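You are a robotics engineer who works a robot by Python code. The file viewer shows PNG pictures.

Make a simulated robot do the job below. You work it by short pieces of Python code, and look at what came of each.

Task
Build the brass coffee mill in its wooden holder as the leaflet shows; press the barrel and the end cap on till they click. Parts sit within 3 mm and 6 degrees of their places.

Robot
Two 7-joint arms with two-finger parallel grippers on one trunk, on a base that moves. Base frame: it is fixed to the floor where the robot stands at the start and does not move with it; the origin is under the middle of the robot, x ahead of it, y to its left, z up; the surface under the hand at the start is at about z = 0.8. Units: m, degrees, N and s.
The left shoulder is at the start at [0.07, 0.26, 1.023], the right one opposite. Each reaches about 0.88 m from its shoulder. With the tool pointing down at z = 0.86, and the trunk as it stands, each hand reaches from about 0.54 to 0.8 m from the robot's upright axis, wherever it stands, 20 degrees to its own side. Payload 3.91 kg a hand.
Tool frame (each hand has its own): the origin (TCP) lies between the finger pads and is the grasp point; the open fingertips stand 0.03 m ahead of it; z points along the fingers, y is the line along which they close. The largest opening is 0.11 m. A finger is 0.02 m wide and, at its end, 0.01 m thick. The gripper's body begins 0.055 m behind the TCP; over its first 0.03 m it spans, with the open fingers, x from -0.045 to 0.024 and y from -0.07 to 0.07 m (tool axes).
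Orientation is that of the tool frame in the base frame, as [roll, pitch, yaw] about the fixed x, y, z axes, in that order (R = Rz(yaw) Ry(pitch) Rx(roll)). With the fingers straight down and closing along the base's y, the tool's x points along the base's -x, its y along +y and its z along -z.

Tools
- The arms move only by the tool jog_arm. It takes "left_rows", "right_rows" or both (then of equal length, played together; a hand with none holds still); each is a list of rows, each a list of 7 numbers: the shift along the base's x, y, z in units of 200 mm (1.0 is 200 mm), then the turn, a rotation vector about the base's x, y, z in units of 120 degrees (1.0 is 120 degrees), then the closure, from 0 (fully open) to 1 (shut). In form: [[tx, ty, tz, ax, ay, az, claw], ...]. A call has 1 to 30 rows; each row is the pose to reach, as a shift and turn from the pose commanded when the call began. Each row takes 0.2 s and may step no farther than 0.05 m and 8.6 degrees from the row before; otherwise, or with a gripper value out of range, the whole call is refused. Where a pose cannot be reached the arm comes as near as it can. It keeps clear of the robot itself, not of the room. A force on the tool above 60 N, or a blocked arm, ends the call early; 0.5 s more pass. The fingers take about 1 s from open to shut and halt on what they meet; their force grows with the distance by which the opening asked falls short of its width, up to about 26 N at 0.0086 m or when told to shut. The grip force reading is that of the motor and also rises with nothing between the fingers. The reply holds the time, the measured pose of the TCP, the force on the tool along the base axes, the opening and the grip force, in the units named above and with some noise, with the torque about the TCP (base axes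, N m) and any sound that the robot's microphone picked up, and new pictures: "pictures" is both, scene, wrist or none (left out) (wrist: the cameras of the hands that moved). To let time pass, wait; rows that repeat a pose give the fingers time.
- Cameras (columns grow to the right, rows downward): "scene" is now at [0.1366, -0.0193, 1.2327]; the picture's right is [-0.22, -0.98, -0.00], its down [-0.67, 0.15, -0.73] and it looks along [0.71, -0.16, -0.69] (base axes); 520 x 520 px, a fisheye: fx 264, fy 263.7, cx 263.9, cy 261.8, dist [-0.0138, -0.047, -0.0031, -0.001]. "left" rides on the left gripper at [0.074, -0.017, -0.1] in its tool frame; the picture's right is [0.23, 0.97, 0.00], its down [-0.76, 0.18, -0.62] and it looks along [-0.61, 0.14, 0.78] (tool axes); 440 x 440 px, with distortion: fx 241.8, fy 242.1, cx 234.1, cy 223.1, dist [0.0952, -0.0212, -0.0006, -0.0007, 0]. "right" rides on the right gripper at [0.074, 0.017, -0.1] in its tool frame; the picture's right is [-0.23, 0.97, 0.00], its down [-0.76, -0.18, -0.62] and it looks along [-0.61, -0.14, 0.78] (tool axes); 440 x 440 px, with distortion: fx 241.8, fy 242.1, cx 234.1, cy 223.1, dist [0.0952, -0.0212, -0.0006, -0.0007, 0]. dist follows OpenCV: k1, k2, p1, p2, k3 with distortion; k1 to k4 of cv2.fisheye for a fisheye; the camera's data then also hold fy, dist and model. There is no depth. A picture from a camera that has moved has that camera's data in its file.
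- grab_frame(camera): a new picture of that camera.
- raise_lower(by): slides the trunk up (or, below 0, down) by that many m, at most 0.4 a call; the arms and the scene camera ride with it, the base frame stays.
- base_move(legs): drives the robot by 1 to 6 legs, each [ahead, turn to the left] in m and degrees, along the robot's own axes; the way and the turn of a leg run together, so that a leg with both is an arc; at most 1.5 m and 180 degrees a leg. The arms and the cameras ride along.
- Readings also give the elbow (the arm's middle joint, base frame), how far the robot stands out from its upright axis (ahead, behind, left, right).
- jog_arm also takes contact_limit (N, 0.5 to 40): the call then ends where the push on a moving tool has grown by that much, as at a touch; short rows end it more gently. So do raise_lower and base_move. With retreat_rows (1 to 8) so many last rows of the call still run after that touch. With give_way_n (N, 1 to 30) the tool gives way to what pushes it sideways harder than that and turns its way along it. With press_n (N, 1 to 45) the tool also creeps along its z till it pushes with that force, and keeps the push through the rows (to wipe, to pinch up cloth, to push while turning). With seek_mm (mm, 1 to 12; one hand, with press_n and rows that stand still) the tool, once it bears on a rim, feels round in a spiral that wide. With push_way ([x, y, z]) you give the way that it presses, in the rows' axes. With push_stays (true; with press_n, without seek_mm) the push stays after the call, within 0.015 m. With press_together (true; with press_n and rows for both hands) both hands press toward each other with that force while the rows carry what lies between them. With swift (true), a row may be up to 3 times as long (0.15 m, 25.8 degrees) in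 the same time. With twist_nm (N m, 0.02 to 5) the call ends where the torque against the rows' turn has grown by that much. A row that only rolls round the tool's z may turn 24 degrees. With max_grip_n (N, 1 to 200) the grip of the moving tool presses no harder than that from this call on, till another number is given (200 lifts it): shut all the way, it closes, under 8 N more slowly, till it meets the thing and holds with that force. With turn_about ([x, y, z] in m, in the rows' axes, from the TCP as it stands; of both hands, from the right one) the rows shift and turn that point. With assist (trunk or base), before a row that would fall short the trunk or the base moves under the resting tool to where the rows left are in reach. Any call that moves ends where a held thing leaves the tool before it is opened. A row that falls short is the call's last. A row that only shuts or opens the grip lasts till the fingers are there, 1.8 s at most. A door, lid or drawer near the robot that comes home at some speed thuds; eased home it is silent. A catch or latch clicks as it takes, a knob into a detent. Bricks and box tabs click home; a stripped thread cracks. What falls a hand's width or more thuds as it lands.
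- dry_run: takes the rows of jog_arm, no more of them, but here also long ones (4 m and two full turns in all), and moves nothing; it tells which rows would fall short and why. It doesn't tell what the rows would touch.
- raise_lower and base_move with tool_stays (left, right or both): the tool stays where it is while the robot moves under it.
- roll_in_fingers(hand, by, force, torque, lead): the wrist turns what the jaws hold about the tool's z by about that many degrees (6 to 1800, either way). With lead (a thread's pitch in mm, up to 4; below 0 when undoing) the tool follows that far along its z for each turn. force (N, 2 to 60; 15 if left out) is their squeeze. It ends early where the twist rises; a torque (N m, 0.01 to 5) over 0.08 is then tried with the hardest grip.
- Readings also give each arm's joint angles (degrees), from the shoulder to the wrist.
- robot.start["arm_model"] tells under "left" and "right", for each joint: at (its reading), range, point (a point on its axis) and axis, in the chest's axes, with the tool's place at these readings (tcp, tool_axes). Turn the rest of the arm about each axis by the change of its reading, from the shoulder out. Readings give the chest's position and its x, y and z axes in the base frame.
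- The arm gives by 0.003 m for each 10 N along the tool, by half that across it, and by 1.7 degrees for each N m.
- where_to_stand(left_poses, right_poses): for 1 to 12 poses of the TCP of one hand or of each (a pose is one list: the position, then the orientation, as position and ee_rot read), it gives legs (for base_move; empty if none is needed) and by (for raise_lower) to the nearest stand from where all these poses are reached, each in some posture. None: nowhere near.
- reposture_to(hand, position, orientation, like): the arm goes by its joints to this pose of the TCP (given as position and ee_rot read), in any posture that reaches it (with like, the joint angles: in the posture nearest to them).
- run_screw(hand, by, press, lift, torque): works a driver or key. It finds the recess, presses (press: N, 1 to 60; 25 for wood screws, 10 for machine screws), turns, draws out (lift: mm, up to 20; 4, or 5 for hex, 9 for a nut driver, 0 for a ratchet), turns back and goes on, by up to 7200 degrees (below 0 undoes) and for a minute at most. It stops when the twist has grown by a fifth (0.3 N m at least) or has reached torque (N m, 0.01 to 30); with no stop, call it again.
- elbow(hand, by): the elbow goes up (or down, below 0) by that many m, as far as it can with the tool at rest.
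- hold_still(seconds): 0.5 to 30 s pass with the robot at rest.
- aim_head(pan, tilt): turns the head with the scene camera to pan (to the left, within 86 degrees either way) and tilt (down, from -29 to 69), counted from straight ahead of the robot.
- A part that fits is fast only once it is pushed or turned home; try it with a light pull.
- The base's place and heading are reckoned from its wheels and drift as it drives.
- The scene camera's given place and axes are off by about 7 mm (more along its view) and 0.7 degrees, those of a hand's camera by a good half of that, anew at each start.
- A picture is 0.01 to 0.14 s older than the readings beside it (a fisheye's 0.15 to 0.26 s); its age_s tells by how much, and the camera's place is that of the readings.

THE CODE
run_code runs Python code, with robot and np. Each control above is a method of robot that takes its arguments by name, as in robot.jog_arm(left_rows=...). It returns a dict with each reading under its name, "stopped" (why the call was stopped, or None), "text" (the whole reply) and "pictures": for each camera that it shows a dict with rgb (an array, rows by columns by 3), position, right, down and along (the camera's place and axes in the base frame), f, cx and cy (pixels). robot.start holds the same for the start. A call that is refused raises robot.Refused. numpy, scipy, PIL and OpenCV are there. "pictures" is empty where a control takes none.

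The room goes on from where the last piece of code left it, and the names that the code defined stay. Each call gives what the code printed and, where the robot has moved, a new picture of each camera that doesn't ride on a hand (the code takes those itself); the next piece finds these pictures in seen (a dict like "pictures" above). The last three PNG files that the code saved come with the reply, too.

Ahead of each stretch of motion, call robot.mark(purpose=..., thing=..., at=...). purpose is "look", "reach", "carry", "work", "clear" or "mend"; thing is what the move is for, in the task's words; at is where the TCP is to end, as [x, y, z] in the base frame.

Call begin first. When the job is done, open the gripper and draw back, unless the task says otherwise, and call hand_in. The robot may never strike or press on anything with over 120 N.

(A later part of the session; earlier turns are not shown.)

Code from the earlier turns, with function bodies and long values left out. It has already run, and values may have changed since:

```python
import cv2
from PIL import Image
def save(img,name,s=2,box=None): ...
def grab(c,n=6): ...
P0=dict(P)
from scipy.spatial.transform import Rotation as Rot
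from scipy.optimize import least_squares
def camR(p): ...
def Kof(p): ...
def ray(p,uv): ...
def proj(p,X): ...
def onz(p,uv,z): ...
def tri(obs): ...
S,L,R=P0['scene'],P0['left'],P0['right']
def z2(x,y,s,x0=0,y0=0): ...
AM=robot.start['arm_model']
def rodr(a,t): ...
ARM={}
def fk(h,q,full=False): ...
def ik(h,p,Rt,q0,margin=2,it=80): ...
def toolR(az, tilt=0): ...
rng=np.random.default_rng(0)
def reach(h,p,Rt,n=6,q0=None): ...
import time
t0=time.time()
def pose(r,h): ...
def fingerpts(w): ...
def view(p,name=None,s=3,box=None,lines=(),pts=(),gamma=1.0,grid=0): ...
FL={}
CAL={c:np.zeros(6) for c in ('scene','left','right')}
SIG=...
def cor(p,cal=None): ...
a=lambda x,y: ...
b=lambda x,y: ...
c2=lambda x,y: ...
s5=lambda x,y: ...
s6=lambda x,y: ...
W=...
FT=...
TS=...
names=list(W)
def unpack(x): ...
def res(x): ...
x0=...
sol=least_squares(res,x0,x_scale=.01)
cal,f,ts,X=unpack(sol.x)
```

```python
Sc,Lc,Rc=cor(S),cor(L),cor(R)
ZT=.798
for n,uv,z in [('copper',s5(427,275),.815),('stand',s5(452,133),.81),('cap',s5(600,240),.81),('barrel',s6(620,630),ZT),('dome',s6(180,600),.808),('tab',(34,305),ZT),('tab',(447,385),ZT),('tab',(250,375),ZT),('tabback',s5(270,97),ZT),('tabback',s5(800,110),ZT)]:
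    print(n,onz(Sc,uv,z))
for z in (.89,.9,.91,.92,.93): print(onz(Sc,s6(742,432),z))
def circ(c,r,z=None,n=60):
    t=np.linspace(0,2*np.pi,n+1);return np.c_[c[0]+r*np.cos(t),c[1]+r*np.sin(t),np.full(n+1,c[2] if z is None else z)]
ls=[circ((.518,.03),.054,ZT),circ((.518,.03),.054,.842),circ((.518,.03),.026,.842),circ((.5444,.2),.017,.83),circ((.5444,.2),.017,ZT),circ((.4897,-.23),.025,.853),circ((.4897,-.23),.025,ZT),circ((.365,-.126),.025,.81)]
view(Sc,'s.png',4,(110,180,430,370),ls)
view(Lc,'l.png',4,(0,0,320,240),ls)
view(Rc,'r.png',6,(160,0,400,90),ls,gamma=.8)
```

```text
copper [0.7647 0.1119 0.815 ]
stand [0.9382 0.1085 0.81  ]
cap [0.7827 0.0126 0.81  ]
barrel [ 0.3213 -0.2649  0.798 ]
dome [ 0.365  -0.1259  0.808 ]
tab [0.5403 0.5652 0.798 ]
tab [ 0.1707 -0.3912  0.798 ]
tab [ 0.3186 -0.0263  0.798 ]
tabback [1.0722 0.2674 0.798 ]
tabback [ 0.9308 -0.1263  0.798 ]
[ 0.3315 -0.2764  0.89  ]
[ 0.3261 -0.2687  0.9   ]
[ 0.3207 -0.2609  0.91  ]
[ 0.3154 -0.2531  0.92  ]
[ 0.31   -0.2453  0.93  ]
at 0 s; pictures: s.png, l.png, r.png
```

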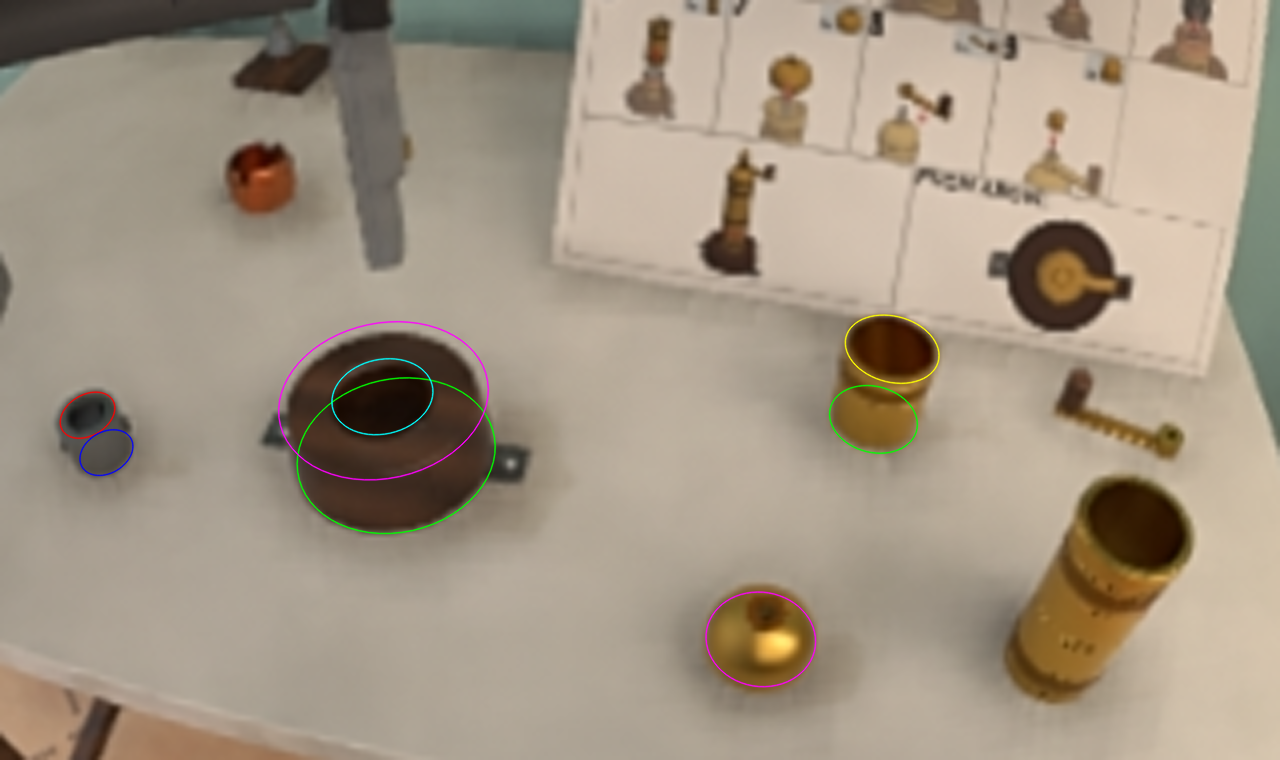

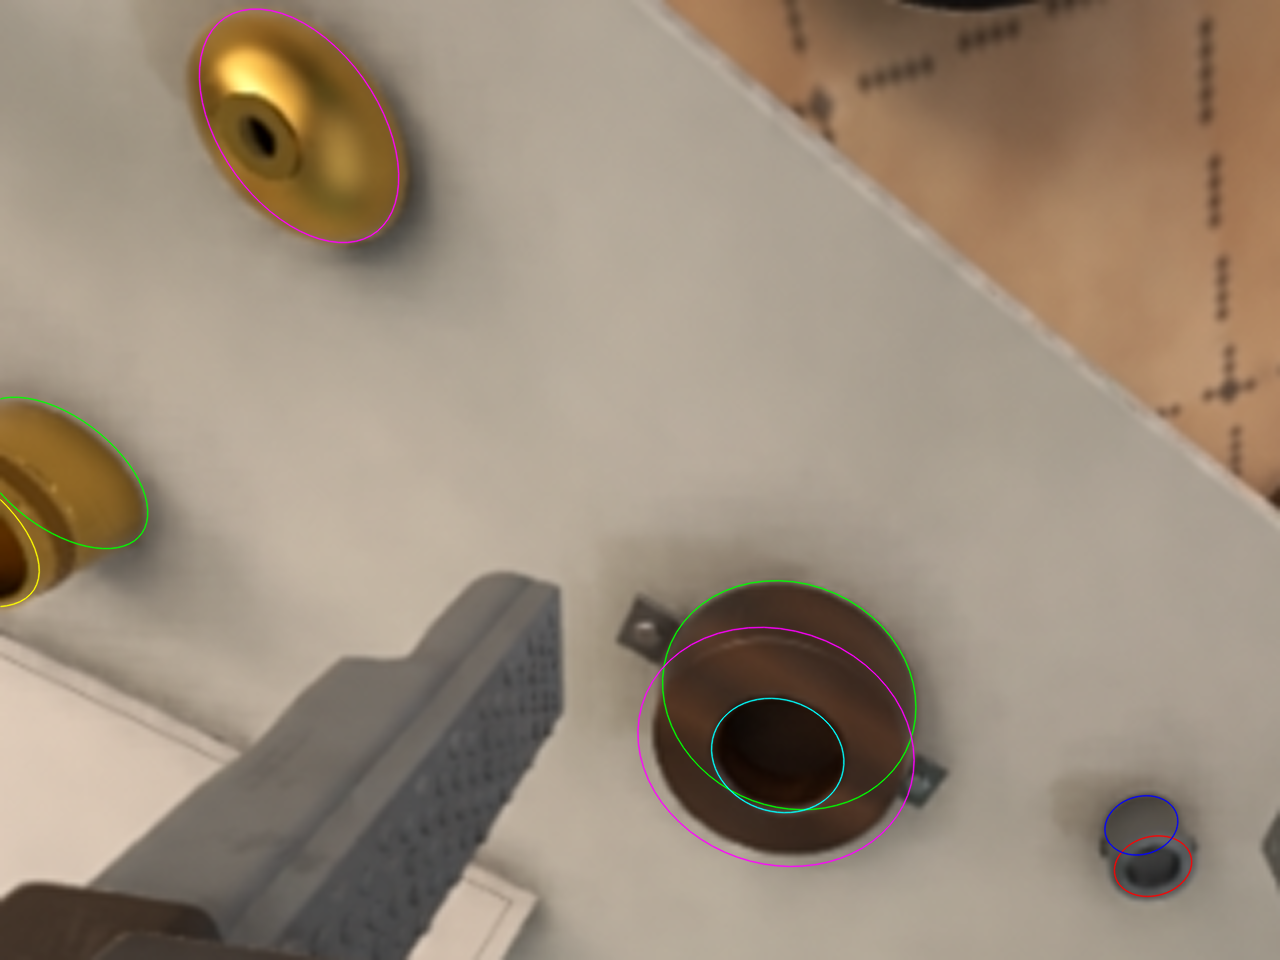

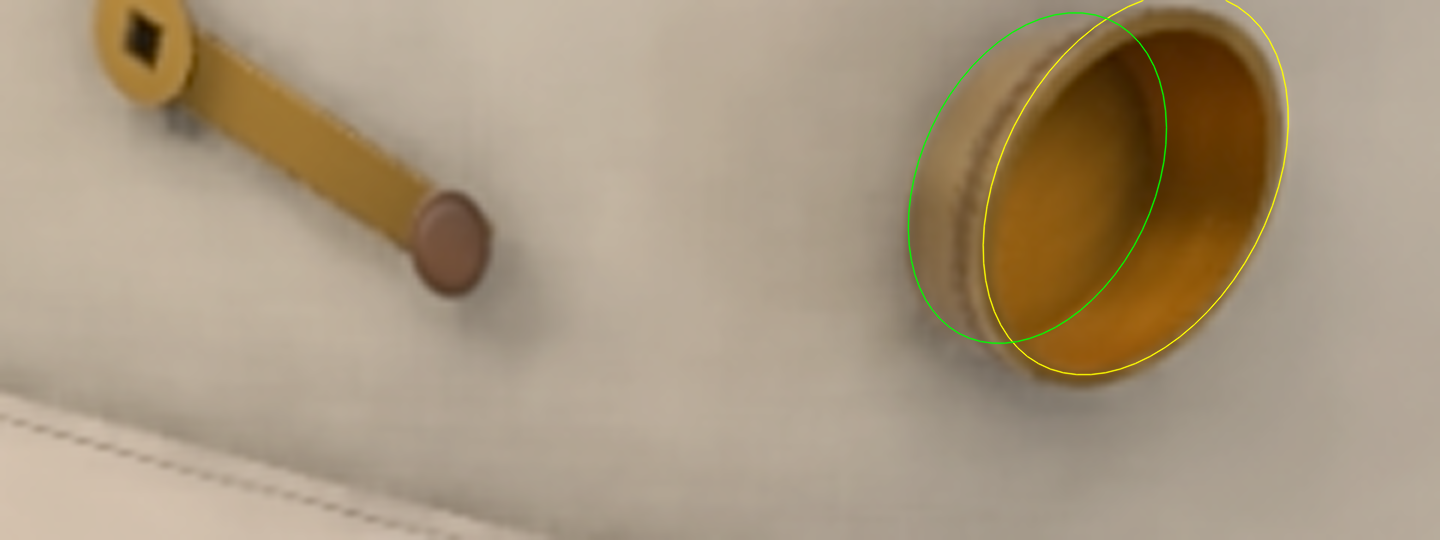

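```python
def Rz(d): return Rot.from_euler('z',d,degrees=True).as_matrix()
def tochest(p,Rt,base):
    x,y,hd,zc=base;M=Rz(-hd);return M@(np.array(p)-[x,y,zc]),M@Rt
def feas(h,p,az,tilt,base,n=4):
    q,k=reach(h,*tochest(p,toolR(az,tilt),base),n);return q
t0=time.time()
tests=[('right','cup',(.49,-.23,.86),60,0),('right','hold',(.518,.03,.87),90,0),('right','holdhi',(.518,.03,1.2),90,0),('right','barrel',(.322,-.263,.91),90,0),('right','dome',(.365,-.126,.835),90,0),('right','crank',(.43,-.39,.83),30,0),
('left','copper',(.765,.112,.84),120,0),('left','hold',(.518,.03,.9),120,0),('left','holdhi',(.518,.03,1.1),120,0),('left','cap',(.783,.013,.832),120,0),('left','barrel',(.322,-.263,.91),90,0),
('left','shaft60',(.938,.108,.93),170,-60),('left','ring60',(.544,.2,.83),150,-60),('left','h60',(.518,.03,.92),130,-60),('left','h60hi',(.518,.03,1.1),130,-60)]
for hd in (-15,-20):
    print(hd)
    for h,n,p,az,t in tests:
        print(' ',h,n,[zc for zc in (.92,1.02,1.12,1.22,1.32,1.42) if feas(h,p,az,t,(0,0,hd,zc)) is not None])
print(time.time()-t0)
```

```text
-15
  right cup [0.92, 1.02, 1.12, 1.22, 1.32, 1.42]
  right hold []
  right holdhi []
  right barrel [0.92, 1.02, 1.12, 1.22, 1.32, 1.42]
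  right dome [0.92, 1.02, 1.12, 1.22, 1.32, 1.42]
  right crank [0.92, 1.02, 1.12, 1.22, 1.32, 1.42]
  left copper [1.22]
  left hold [0.92, 1.02, 1.12, 1.22, 1.32, 1.42]
  left holdhi [1.02, 1.12, 1.22, 1.32, 1.42]
  left cap [1.02]
  left barrel []
  left shaft60 [0.92, 1.02, 1.12, 1.22]
  left ring60 [1.12, 1.22, 1.32, 1.42]
  left h60 [0.92, 1.12, 1.22, 1.32, 1.42]
  left h60hi [0.92, 1.02, 1.12, 1.32, 1.42]
-20
  right cup [0.92, 1.02, 1.12, 1.22, 1.32, 1.42]
  right hold []
  right holdhi []
  right barrel [0.92, 1.02, 1.12, 1.22, 1.32, 1.42]
  right dome [0.92, 1.02, 1.12, 1.22, 1.32, 1.42]
  right crank [0.92, 1.02, 1.12, 1.22, 1.32, 1.42]
  left copper [1.02, 1.12, 1.22, 1.32]
  left hold [0.92, 1.02, 1.12, 1.22, 1.32, 1.42]
  left holdhi [1.02, 1.12, 1.22, 1.32, 1.42]
  left cap []
  left barrel [0.92, 1.02, 1.12, 1.42]
  left shaft60 [0.92, 1.02, 1.12, 1.22]
  left ring60 [1.12, 1.22, 1.32, 1.42]
  left h60 [1.22, 1.32, 1.42]
  left h60hi [0.92, 1.02, 1.32, 1.42]
3.0228192806243896
at 0 s; pictures: none, as the robot has not moved
```

```python
def marg(h,q): m=ARM[h];return np.minimum(q-m['lo'],m['hi']-q).min()
def sols(h,p,az,tilt,base,n=14):
    m=ARM[h];pc,Rc_=tochest(p,toolR(az,tilt),base);out=[]
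    for k in range(n):
        q,ok=ik(h,pc,Rc_,m['at'] if k==0 else rng.uniform(m['lo'],m['hi']),margin=.3,it=50)
        if ok:
            for mg in (3,6,10,15,20,30):
                q2,ok=ik(h,pc,Rc_,q,margin=mg,it=25)
                if ok:q=q2
                else:break
            if not any(np.abs(q-o).max()<60 for o in out): out.append(q)
    return sorted(out,key=lambda q:-marg(h,q))
t0=time.time()
for base in [(0,0,0,1.02),(0,0,-20,1.02),(0,0,-20,1.22)]:
    print(base)
    for h,n,p,az,t in tests:
        print(' ',h,n,[(int(marg(h,q)),[int(v) for v in q]) for q in sols(h,p,az,t,base)][:3])
print(time.time()-t0)
```

```text
(0, 0, 0, 1.02)
  right cup [(20, [126, 27, -127, 113, -60, 22, 111])]
  right hold [(15, [120, -8, -116, 82, -62, 33, 91])]
  right holdhi []
  right barrel []
  right dome [(8, [126, 14, -117, 135, -53, 12, 116])]
  right crank [(15, [-41, 132, 32, 122, -58, 15, 123]), (10, [132, 52, -137, 122, -67, 14, 122])]
  left copper []
  left hold [(20, [124, 0, -116, 90, -63, 33, -60])]
  left holdhi [(10, [145, -9, -129, 66, -73, 68, -84])]
  left cap []
  left barrel []
  left shaft60 []
  left ring60 [(12, [76, 57, -84, 131, -32, -42, -74]), (6, [-60, 140, 24, 131, 16, -42, -72])]
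  left h60 [(15, [90, 33, -79, 128, -51, -32, -56])]
  left h60hi [(20, [112, 30, -70, 119, -64, -9, -43])]
(0, 0, -20, 1.02)
  right cup [(20, [123, 0, -126, 90, -53, 33, 100])]
  right hold []
  right holdhi []
  right barrel [(14, [137, 18, -118, 129, -52, 27, 88])]
  right dome [(20, [121, -3, -109, 115, -57, 19, 98])]
  right crank [(20, [120, 23, -127, 101, -61, 22, 114])]
  left copper [(10, [109, 2, 137, 46, 66, 46, 0]), (6, [106, 15, -134, 36, -77, 41, -110])]
  left hold [(20, [130, 26, -121, 114, -63, 27, -45])]
  left holdhi [(10, [152, 16, -129, 93, -73, 57, -66]), (0, [158, -22, 145, 94, 72, 58, 0])]
  left cap [(10, [81, -2, -12, 17, 53, -104, 91])]
  left barrel [(3, [118, -19, -91, 83, -81, 28, -54])]
  left shaft60 [(46, [97, 35, -97, 55, -37, -21, -68]), (44, [73, 30, -34, 54, -39, -47, -114]), (20, [69, -2, 28, 57, 28, -57, 131])]
  left ring60 []
  left h60 []
  left h60hi [(6, [123, 53, -72, 137, -73, -5, -26]), (6, [163, 47, -132, 136, -35, -7, -28]), (6, [-7, 141, 29, 136, -19, -7, -29])]
(0, 0, -20, 1.22)
  right cup [(20, [97, -1, -127, 82, -53, 12, 94])]
  right hold []
  right holdhi []
  right barrel [(17, [108, 12, -128, 126, -51, -3, 86])]
  right dome [(15, [94, -8, -122, 105, -57, -4, 90])]
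  right crank [(20, [94, 22, -127, 91, -54, 3, 108])]
  left copper [(20, [64, 2, 8, 22, 63, -82, 70]), (15, [82, 11, -131, 19, -65, 36, -111]), (10, [86, 5, 137, 30, 58, 36, 1])]
  left hold [(20, [100, 26, -119, 111, -63, 0, -47])]
  left holdhi [(20, [130, 26, -121, 114, -63, 27, -45])]
  left cap [(10, [67, 1, 0, 12, 2, -79, 136])]
  left barrel [(0, [95, -22, -105, 83, -72, 6, -53])]
  left shaft60 [(30, [83, 29, -116, 46, -12, -17, -59]), (20, [54, 0, 30, 46, 5, -38, 152]), (15, [87, -2, 132, 45, 13, -18, 44])]
  left ring60 [(22, [52, 69, -122, 121, 49, -34, -121]), (21, [-21, 47, -7, 122, -5, -32, -134]), (1, [26, -21, 60, 120, 80, -113, 30])]
  left h60 [(10, [45, 60, -82, 133, 3, -46, -114]), (10, [5, 19, 5, 133, -74, -46, -112]), (3, [10, -16, 4, 133, 81, -107, 67])]
  left h60hi []
6.078641176223755
at 0 s; pictures: none, as the robot has not moved
```

```python
lbr,lbl,ltc=X[8],X[11],X[9]
ex=(lbr-lbl);Wd=np.linalg.norm(ex);ex/=Wd;ey=ltc-lbl;ey-=ex*(ey@ex);ey/=np.linalg.norm(ey);print(Wd,ex,ey)
def rect(p,o,ex,ey,xr,yr,res):
    xs=np.arange(*xr,res);ys=np.arange(yr[1],yr[0],-res);XX,YY=np.meshgrid(xs,ys)
    uv=proj(p,o+XX.reshape(-1,1)*ex+YY.reshape(-1,1)*ey).astype(np.float32)
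    return cv2.remap(p['rgb'],uv[:,0].reshape(XX.shape),uv[:,1].reshape(XX.shape),cv2.INTER_LANCZOS4)
Image.fromarray(rect(Rc,lbl,ex,ey,(.16,.42),(.17,.30),.0002)).save('r.png')
Image.fromarray(rect(Sc,lbl,ex,ey,(0,.42),(.1,.31),.0003)).save('s.png')
tests=[('cup',(.49,-.23,.86),90,0),('hold',(.518,.03,.87),100,0),('holdhi',(.518,.03,1.2),100,0),('barrel',(.322,-.263,.91),90,0),('dome',(.365,-.126,.835),90,0),('crank',(.43,-.39,.83),50,0),
('copper',(.765,.112,.84),120,0),('cap',(.783,.013,.832),120,0),('shaft45',(.938,.108,.97),170,-45),('shaft60',(.938,.108,.93),170,-60),('ring60',(.544,.2,.83),100,-60),('h60',(.518,.03,.92),70,-60),('h60hi',(.518,.03,1.1),70,-60),('h60b',(.518,.03,.92),160,-60),('h60hib',(.518,.03,1.1),160,-60)]
for base in [(0,0,-26,1.17),(0,0,-32,1.17),(-.035,.02,-30,1.17)]:
    print(base)
    for n,p,az,t in tests:
        print(' ',n,[(int(marg('left',q)),[int(v) for v in q]) for q in sols('left',p,az,t,base)][:3])
```

```text
0.4198215204889643 [-0.4247 -0.9053 -0.0004] [ 0.4849 -0.2279  0.8443]
(0, 0, -26, 1.17)
  cup [(15, [96, -3, -112, 77, -68, 11, -73])]
  hold [(20, [105, 34, -121, 119, -63, 0, -63])]
  holdhi [(15, [152, 26, -130, 108, -68, 49, -73]), (0, [160, -21, 146, 109, 51, 52, -37])]
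  barrel [(8, [100, -14, -101, 92, -75, 9, -46])]
  dome [(20, [97, 2, -115, 117, -63, -4, -41])]
  crank []
  copper [(20, [95, 3, 127, 53, 61, 25, -6]), (15, [92, 31, -119, 49, -68, 19, -102]), (1, [46, 11, 17, 65, -12, -113, 137])]
  cap [(20, [64, 3, -2, 27, 57, -94, 87]), (10, [56, 7, 12, 44, -30, -102, 162]), (6, [74, 14, -10, 8, -62, -74, -163])]
  shaft45 [(39, [61, 28, -8, 50, -39, -59, -132]), (35, [96, 38, -111, 49, -40, -7, -59]), (30, [62, 7, 22, 53, 26, -66, 142])]
  shaft60 [(59, [75, 46, -84, 61, -22, -29, -79]), (30, [47, 29, -10, 61, -18, -46, -142]), (23, [51, 3, 33, 62, 7, -50, 148])]
  ring60 [(30, [68, 88, -116, 110, 2, 22, -125]), (30, [-21, 58, 17, 108, -53, 16, -140]), (3, [-63, 106, -5, 109, 30, 20, -117])]
  h60 [(30, [65, 69, -80, 114, -34, 26, -125]), (3, [-61, 144, -7, 113, 46, 24, -106])]
  h60hi [(24, [91, 72, -76, 119, -44, 35, -102]), (23, [-41, 113, 37, 120, -14, 37, -98]), (0, [137, 12, 142, 117, 83, 30, -83])]
  h60b []
  h60hib []
(0, 0, -32, 1.17)
  cup [(20, [99, 4, -117, 86, -63, 11, -65])]
  hold [(15, [103, 44, -118, 124, -68, -2, -60]), (3, [117, -19, 144, 125, 40, 0, -50]), (1, [-64, 142, 40, 125, -51, -1, -59])]
  holdhi [(10, [156, 34, -130, 113, -73, 48, -71]), (3, [162, -19, 141, 115, 46, 52, -42]), (3, [-26, 144, 54, 113, -79, 47, -72])]
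  barrel [(10, [101, -8, -102, 100, -73, 8, -39])]
  dome [(20, [97, 7, -116, 123, -63, -7, -35])]
  crank []
  copper [(20, [97, 42, -126, 62, -63, 18, -95]), (20, [98, 7, 127, 65, 57, 22, -14])]
  cap [(15, [90, 25, -121, 38, -68, 24, -100]), (15, [93, 5, 132, 45, 59, 31, 3]), (5, [48, 12, 7, 59, 6, -109, 131])]
  shaft45 [(30, [66, 7, 40, 57, 48, -60, 108]), (30, [100, 49, -116, 60, -39, -10, -55]), (30, [72, 49, -52, 55, -54, -34, -88])]
  shaft60 [(40, [86, 56, -106, 69, -18, -28, -65]), (30, [39, 34, 0, 69, -21, -49, -142]), (20, [96, 4, 127, 69, 21, -30, 38])]
  ring60 [(30, [62, 95, -117, 112, 9, 23, -125]), (30, [-36, 100, -34, 111, 30, 22, -120]), (20, [-31, 49, 36, 109, -63, 16, -144])]
  h60 [(25, [72, 79, -93, 118, -26, 26, -124]), (10, [-56, 114, 12, 118, 7, 27, -117])]
  h60hi [(20, [47, 72, -18, 123, -64, 34, -103]), (19, [94, 82, -79, 124, -42, 36, -101]), (6, [142, 19, 136, 123, 77, 33, -89])]
  h60b []
  h60hib []
(-0.035, 0.02, -30, 1.17)
  cup [(20, [98, -1, -119, 72, -63, 17, -75])]
  hold [(20, [105, 38, -123, 114, -63, 2, -67]), (0, [115, -22, 142, 115, 42, 5, -44])]
  holdhi [(10, [150, 28, -132, 102, -73, 48, -78]), (3, [157, -17, 144, 105, 50, 53, -35])]
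  barrel [(10, [101, -10, -104, 89, -73, 11, -50])]
  dome [(20, [97, 7, -116, 113, -63, -2, -46])]
  crank []
  copper [(15, [90, 28, -125, 34, -68, 28, -108]), (15, [93, 12, 132, 41, 61, 33, -1]), (10, [60, 16, -7, 34, 68, -105, 71])]
  cap [(15, [62, 12, 8, 31, -22, -95, 156])]
  shaft45 [(33, [70, 10, 34, 39, 34, -54, 128]), (30, [95, 36, -116, 37, -38, 0, -59]), (30, [65, 30, -7, 40, -31, -56, -142])]
  shaft60 [(50, [56, 39, -33, 52, -21, -36, -119]), (30, [89, 43, -116, 53, -16, -18, -58])]
  ring60 [(33, [-25, 62, 16, 105, -45, 19, -138]), (30, [69, 89, -117, 107, 4, 23, -122])]
  h60 [(34, [73, 71, -90, 109, -29, 29, -124])]
  h60hi [(28, [93, 73, -79, 115, -45, 37, -105]), (3, [137, 17, 144, 112, 80, 30, -78])]
  h60b [(1, [77, 54, -114, 142, 0, -93, -71])]
  h60hib []
at 0 s; pictures: r.png, s.png
```

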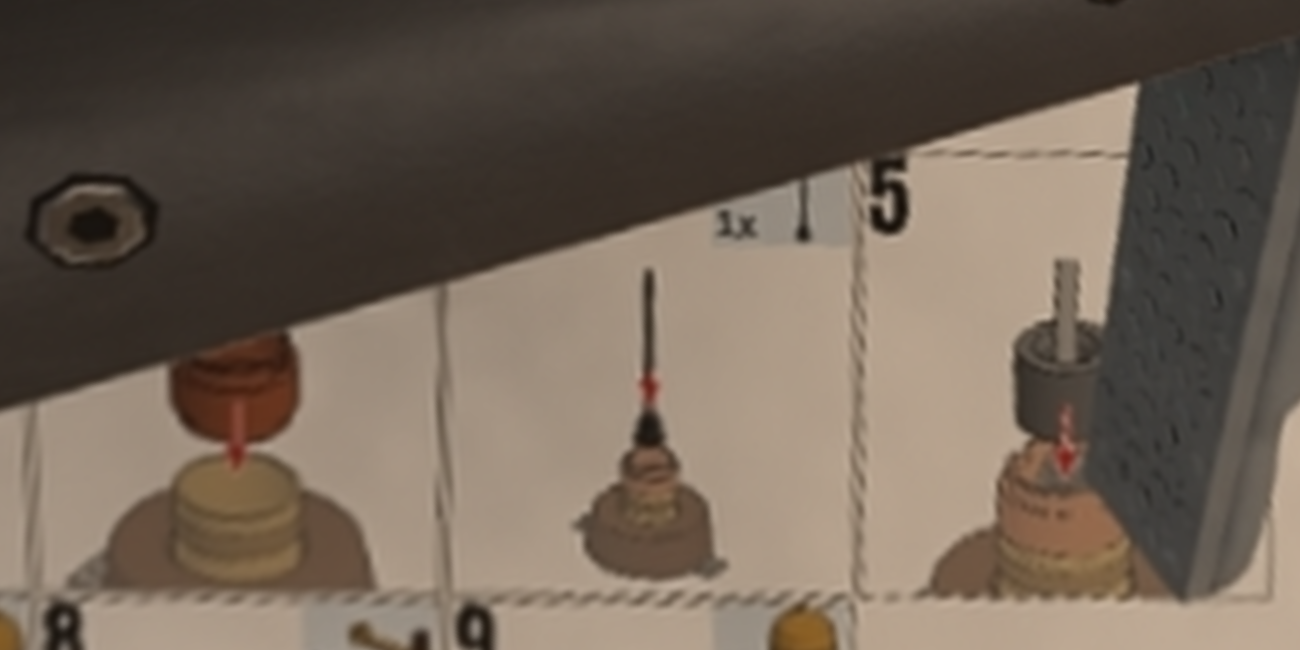

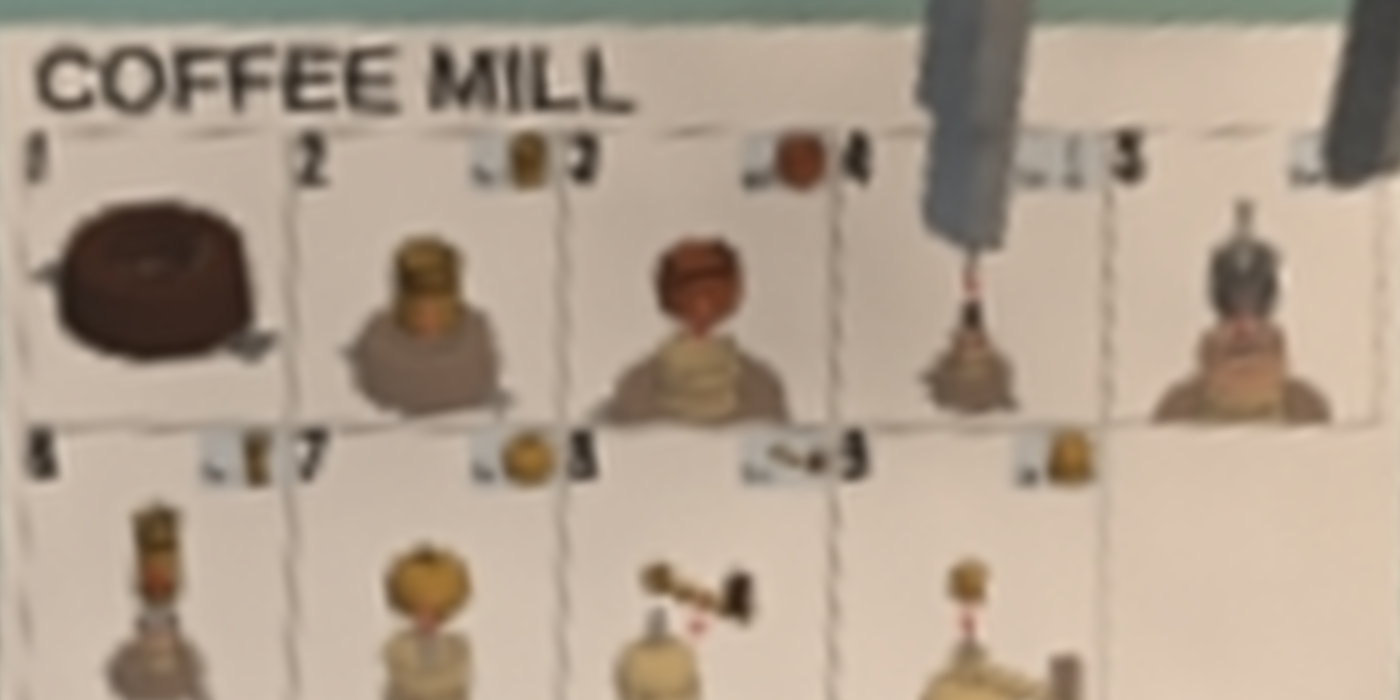

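```python
def best(h,p,az,tilt,base,q0):
    pc,Rc_=tochest(p,toolR(az,tilt),base)
    q,ok=ik(h,pc,Rc_,q0,margin=.3,it=60)
    if not ok: return -1,q
    for mg in (2,4,6,8,10,12,15,18,21,25,30):
        q2,ok=ik(h,pc,Rc_,q,margin=mg,it=25)
        if ok:q=q2
        else:break
    return marg(h,q),q
qa=[100,10,-115,90,-65,10,-60];qb=[70,75,-95,110,-20,20,-110]
tests=[('cup',(.49,-.23,.86),90,0),('hold',(.518,.03,.87),100,0),('holdhi',(.518,.03,1.2),100,0),('barrel',(.322,-.263,.91),90,0),('barrelhi',(.36,-.2,1.15),90,0),('dome',(.365,-.126,.835),90,0),('crank',(.43,-.393,.83),50,0),('crankhi',(.44,-.37,.93),50,0),
('copper',(.765,.112,.84),120,0),('cap',(.783,.013,.832),120,0),('shaft0',(.938,.108,.98),150,0),('shaft20',(.938,.108,.98),175,-20),('shaft60',(.938,.108,.93),170,-60),('ring60',(.544,.2,.83),100,-60),('h60',(.518,.03,.92),70,-60),('h60hi',(.518,.03,1.1),70,-60)]
print([t[0] for t in tests])
for zc in (1.1,1.2):
  for hd in (-34,-38,-42,-46,-50,-55):
    for d in (0.03,0,-.04):
        base=(d*np.cos(np.radians(hd/2)),d*np.sin(np.radians(hd/2)),hd,zc)
        print(zc,hd,d,[int(best('left',p,az,t,base,qa if t>-30 else qb)[0]) for n,p,az,t in tests])
```

```text
['cup', 'hold', 'holdhi', 'barrel', 'barrelhi', 'dome', 'crank', 'crankhi', 'copper', 'cap', 'shaft0', 'shaft20', 'shaft60', 'ring60', 'h60', 'h60hi']
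1.1 -34 0.03 [25, 6, 2, 15, 21, 9, 2, 7, 15, 16, -1, 5, 50, 20, 14, 14]
1.1 -34 0 [21, 12, 4, 15, 21, 14, -1, 5, 15, 15, -1, -1, 51, 24, 19, 20]
1.1 -34 -0.04 [21, 18, 4, 18, 21, 18, -1, 1, 13, -1, -1, -1, 53, 29, 27, 29]
1.1 -38 0.03 [25, 2, -1, 18, 18, 5, 8, 13, 12, 15, -1, 12, 50, 20, 12, 12]
1.1 -38 0 [21, 8, 0, 18, 18, 10, 8, 12, 12, 15, -1, -1, 51, 23, 17, 18]
1.1 -38 -0.04 [21, 15, 2, 21, 18, 15, 3, 9, 14, 12, -1, -1, 53, 28, 25, 26]
1.1 -42 0.03 [21, -1, -1, 21, 18, 2, 15, 18, 10, 15, -1, 12, 50, 21, 10, 11]
1.1 -42 0 [21, 6, -1, 21, 18, 6, 13, 18, 12, 15, -1, -1, 51, 23, 15, 16]
1.1 -42 -0.04 [21, 12, -1, 25, 18, 12, 12, 16, 12, 12, -1, -1, 53, 28, 23, 24]
1.1 -46 0.03 [21, -1, -1, 21, 18, -1, 20, 21, 8, 12, -1, 10, 51, 21, 9, 9]
1.1 -46 0 [21, 2, -1, 25, 18, 2, 20, 21, 10, 13, -1, 9, 52, 25, 14, 14]
1.1 -46 -0.04 [21, 12, -1, 25, 18, 8, 18, 18, 12, 14, -1, -1, 53, 28, 21, 22]
1.1 -50 0.03 [21, -1, -1, 15, 15, -1, 21, 21, 2, 12, -1, 8, 49, 19, 8, 9]
1.1 -50 0 [21, -1, -1, 21, 15, -1, 21, 21, 6, 12, -1, 10, 54, 25, 13, 13]
1.1 -50 -0.04 [21, 8, -1, 25, 15, 4, 21, 18, 8, 12, -1, -1, 54, 25, 19, 21]
1.1 -55 0.03 [18, -1, -1, 12, 15, -1, 21, 21, 30, 8, -1, 4, 44, 12, 8, 8]
1.1 -55 0 [21, -1, -1, 15, 15, -1, 21, 21, -1, 10, -1, 8, 48, 16, 12, 13]
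1.1 -55 -0.04 [18, 1, -1, 21, 15, 0, 21, 18, 4, 12, -1, -1, 55, 20, 18, 19]
1.2 -34 0.03 [25, 13, 12, 13, 25, 16, -1, 8, 21, 21, -1, 21, 58, 30, 21, 12]
1.2 -34 0 [21, 18, 12, 15, 25, 21, -1, 6, 21, 21, -1, -1, 59, 33, 26, 18]
1.2 -34 -0.04 [21, 21, 10, 15, 25, 21, -1, 1, 18, -1, -1, -1, 52, 37, 34, 26]
1.2 -38 0.03 [25, 9, 8, 15, 21, 13, 8, 12, 21, 21, -1, 21, 58, 30, 19, 9]
1.2 -38 0 [21, 15, 8, 18, 25, 18, 4, 12, 21, 21, -1, 4, 58, 30, 24, 15]
1.2 -38 -0.04 [21, 18, 8, 18, 25, 21, 0, 10, 21, 10, -1, -1, 58, 31, 31, 23]
1.2 -42 0.03 [21, 6, 4, 18, 18, 10, 12, 18, 21, 21, -1, 21, 57, 30, 18, 8]
1.2 -42 0 [21, 12, 4, 21, 21, 14, 12, 18, 21, 21, -1, 18, 58, 30, 22, 13]
1.2 -42 -0.04 [21, 18, 6, 21, 25, 18, 8, 16, 21, 18, -1, -1, 59, 30, 29, 21]
1.2 -46 0.03 [21, 3, -1, 21, 15, 6, 18, 21, 18, 21, -1, 18, 55, 25, 17, 7]
1.2 -46 0 [21, 9, 0, 25, 18, 10, 18, 21, 21, 21, -1, 21, 56, 30, 21, 12]
1.2 -46 -0.04 [21, 15, 2, 25, 25, 16, 15, 21, 21, 21, -1, -1, 57, 30, 27, 19]
1.2 -50 0.03 [21, 0, -1, 18, 12, 2, 23, 21, 18, 21, -1, 18, 52, 12, 16, 6]
1.2 -50 0 [21, 6, -1, 21, 15, 7, 21, 21, 18, 21, -1, 19, 53, 18, 20, 11]
1.2 -50 -0.04 [21, 14, -1, 25, 21, 13, 21, 21, 21, 21, -1, -1, 55, 25, 26, 17]
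1.2 -55 0.03 [21, -1, -1, 15, 7, -1, 25, 21, 15, 21, -1, 15, 49, -1, 16, 6]
1.2 -55 0 [21, 3, -1, 18, 10, 2, 22, 21, 17, 21, -1, 18, 50, -1, 19, 10]
1.2 -55 -0.04 [21, 10, -1, 25, 18, 9, 21, 21, 18, 21, -1, 8, 53, 8, 25, 16]
at 0 s; pictures: none, as the robot has not moved
```

```python
last=robot.start
def grab(c,n=6):
    ims=[]
    for i in range(n):
        r=robot.grab_frame(camera=c); p=r['pictures'][c]; ims.append(p['rgb'].astype(np.float32))
    p=dict(p); p['f32']=np.mean(ims,0);p['rgb']=np.clip(p['f32']+.5,0,255).astype(np.uint8);p['cam']=c
    p['tool']={h:pose(last,h) for h in ('left','right')}
    return p
print(robot.grab_frame(camera='left').keys())
print([robot.grab_frame(camera='left')['pictures']['left']['position'] for i in range(4)])
robot.mark(purpose='look',thing='the room above and right of the table',at=[0.381,0.065,1.075])
last=robot.aim_head(pan=-40,tilt=8)
S1=grab('scene');view(S1,'s.png',2);print(last['text']);print(S1['position'])
```

```text
dict_keys(['stopped', 'text', 'taken', 'pictures'])
[array([0.3086, 0.0469, 1.1769]), array([0.3086, 0.0469, 1.1769]), array([0.3086, 0.0469, 1.1769]), array([0.3086, 0.0469, 1.1769])]
t: 1.4
left_position: [0.3812, 0.0652, 1.0753]
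left_ee_rot: [180.0, -0.1, 180.0]
left_force: [0.2, -0.8, 0.6]
left_wrist_torque: [0.01, 0.0, -0.02]
left_gripper_width: 0.1102
left_finger_force: 0.0
left_joint angles: [139.7, 11.8, -90.7, 106.7, -83.6, 49.3, -172.5]
left_elbow: [0.3153, 0.3067, 1.3086]
right_position: [0.5235, -0.3619, 1.09]
right_ee_rot: [180.0, 0.0, -180.0]
right_force: [-0.2, -0.6, -0.3]
right_wrist_torque: [0.0, 0.01, 0.0]
right_gripper_width: 0.1102
right_finger_force: 0.0
right_joint angles: [149.3, 23.4, -144.9, 78.8, -83.6, 54.8, 121.4]
right_elbow: [0.2711, -0.396, 1.3154]
trunk travel left (down, up): [-0.533, 0.407]
robot x, y, heading: [-0.0034, -0.0005, 0.1]
stands out: [0.575, 0.284, 0.361, 0.475]
chest position: [-0.0003, 0.0007, 1.0225]
chest axes: [[1.0, 0.0, -0.0002], [0.0, 1.0, 0.0001], [0.0002, -0.0001, 1.0]]
head pan, tilt: [-40.0, 7.9]
[ 0.1273 -0.0649  1.2932]
at 1 s; pictures: scene, s.png
```

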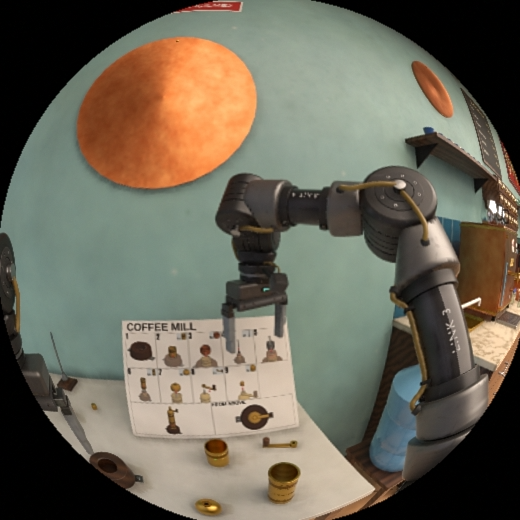

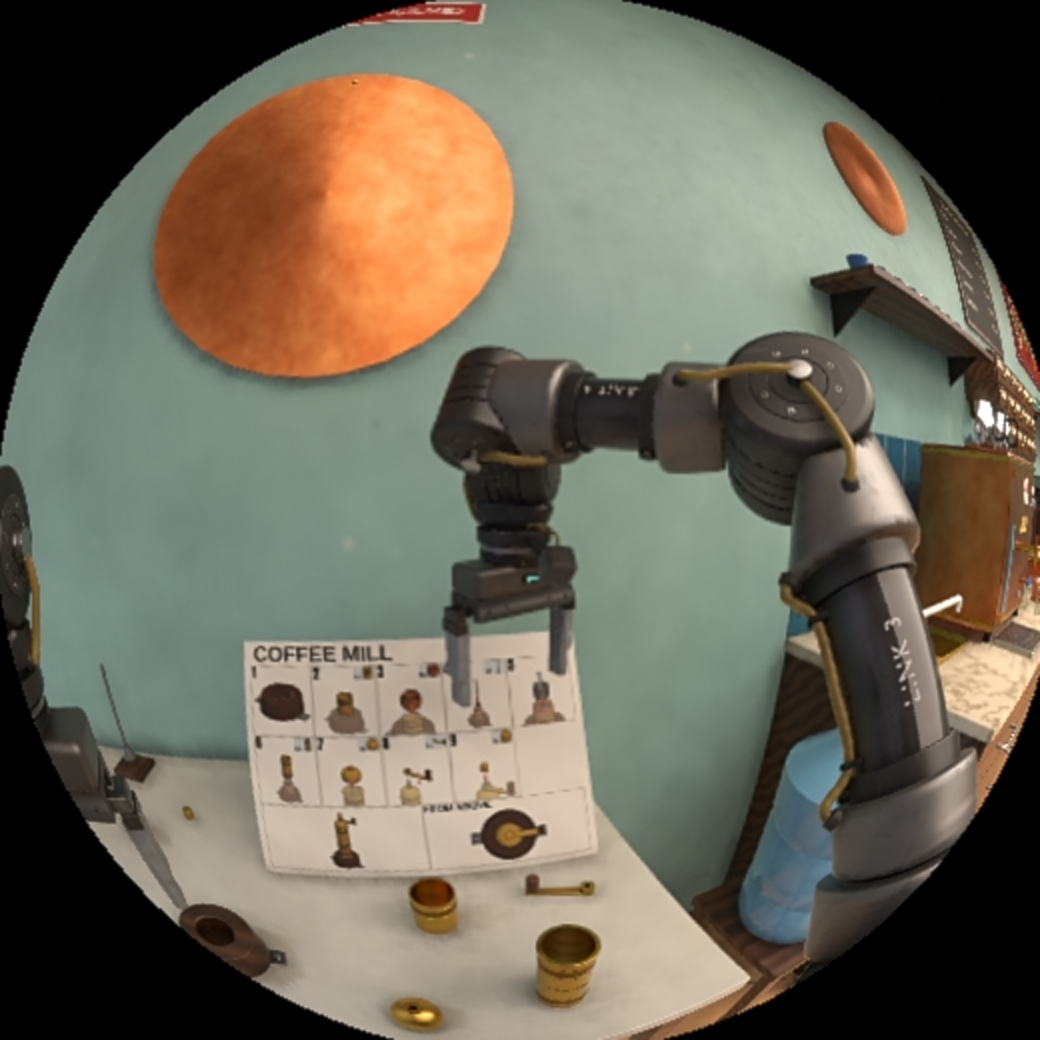

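```python
robot.mark(purpose='reach',thing='working stand for the coffee mill parts',at=[0.334,-0.195,1.275])
last=robot.raise_lower(by=0.05)
R1=grab('right',8);L1=grab('left');print(last['chest position'],last['stopped'])
last=robot.raise_lower(by=0.15)
R2=grab('right',8);L2=grab('left');print(last['chest position'],last['stopped'])
last=robot.base_move(legs=[[0,-40]]);print(last['stopped'])
last=robot.aim_head(pan=30,tilt=50)
S3=grab('scene');L3=grab('left');print(last['text'])
Image.fromarray(np.vstack([rect(cor(p),lbl,ex,ey,(.14,.42),(.175,.295),.0002) for p in (R1,R2)])).save('r.png')
view(L3,'l.png',2);view(S3,'s.png',4,(110,130,430,370))
```

```text
[-0.0002, -0.0004, 1.0714] None
[-0.0002, -0.0005, 1.2237] None
None
t: 9.3
left_position: [0.3305, -0.2009, 1.2751]
left_ee_rot: [180.0, -0.1, 139.0]
left_force: [0.0, -0.5, 0.6]
left_wrist_torque: [-0.01, -0.01, -0.01]
left_gripper_width: 0.1102
left_finger_force: 0.0
left_joint angles: [139.7, 11.8, -90.6, 106.7, -83.7, 49.3, -172.5]
left_elbow: [0.4376, 0.0263, 1.5092]
right_position: [0.1572, -0.6153, 1.2888]
right_ee_rot: [180.0, 0.0, 139.0]
right_force: [0.1, 0.1, -0.2]
right_wrist_torque: [0.0, 0.0, 0.01]
right_gripper_width: 0.1102
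right_finger_force: 0.2
right_joint angles: [149.4, 23.3, -145.0, 78.7, -83.7, 55.0, 121.2]
right_elbow: [-0.0509, -0.4762, 1.5138]
trunk travel left (down, up): [-0.732, 0.208]
robot x, y, heading: [-0.0014, -0.0014, -40.9]
stands out: [0.576, 0.284, 0.361, 0.474]
chest position: [-0.0002, -0.0004, 1.2221]
chest axes: [[0.7542, -0.6567, -0.0002], [0.6567, 0.7542, 0.0001], [0.0001, -0.0002, 1.0]]
head pan, tilt: [30.0, 50.0]
at 9 s; pictures: scene, r.png, l.png, s.png
```

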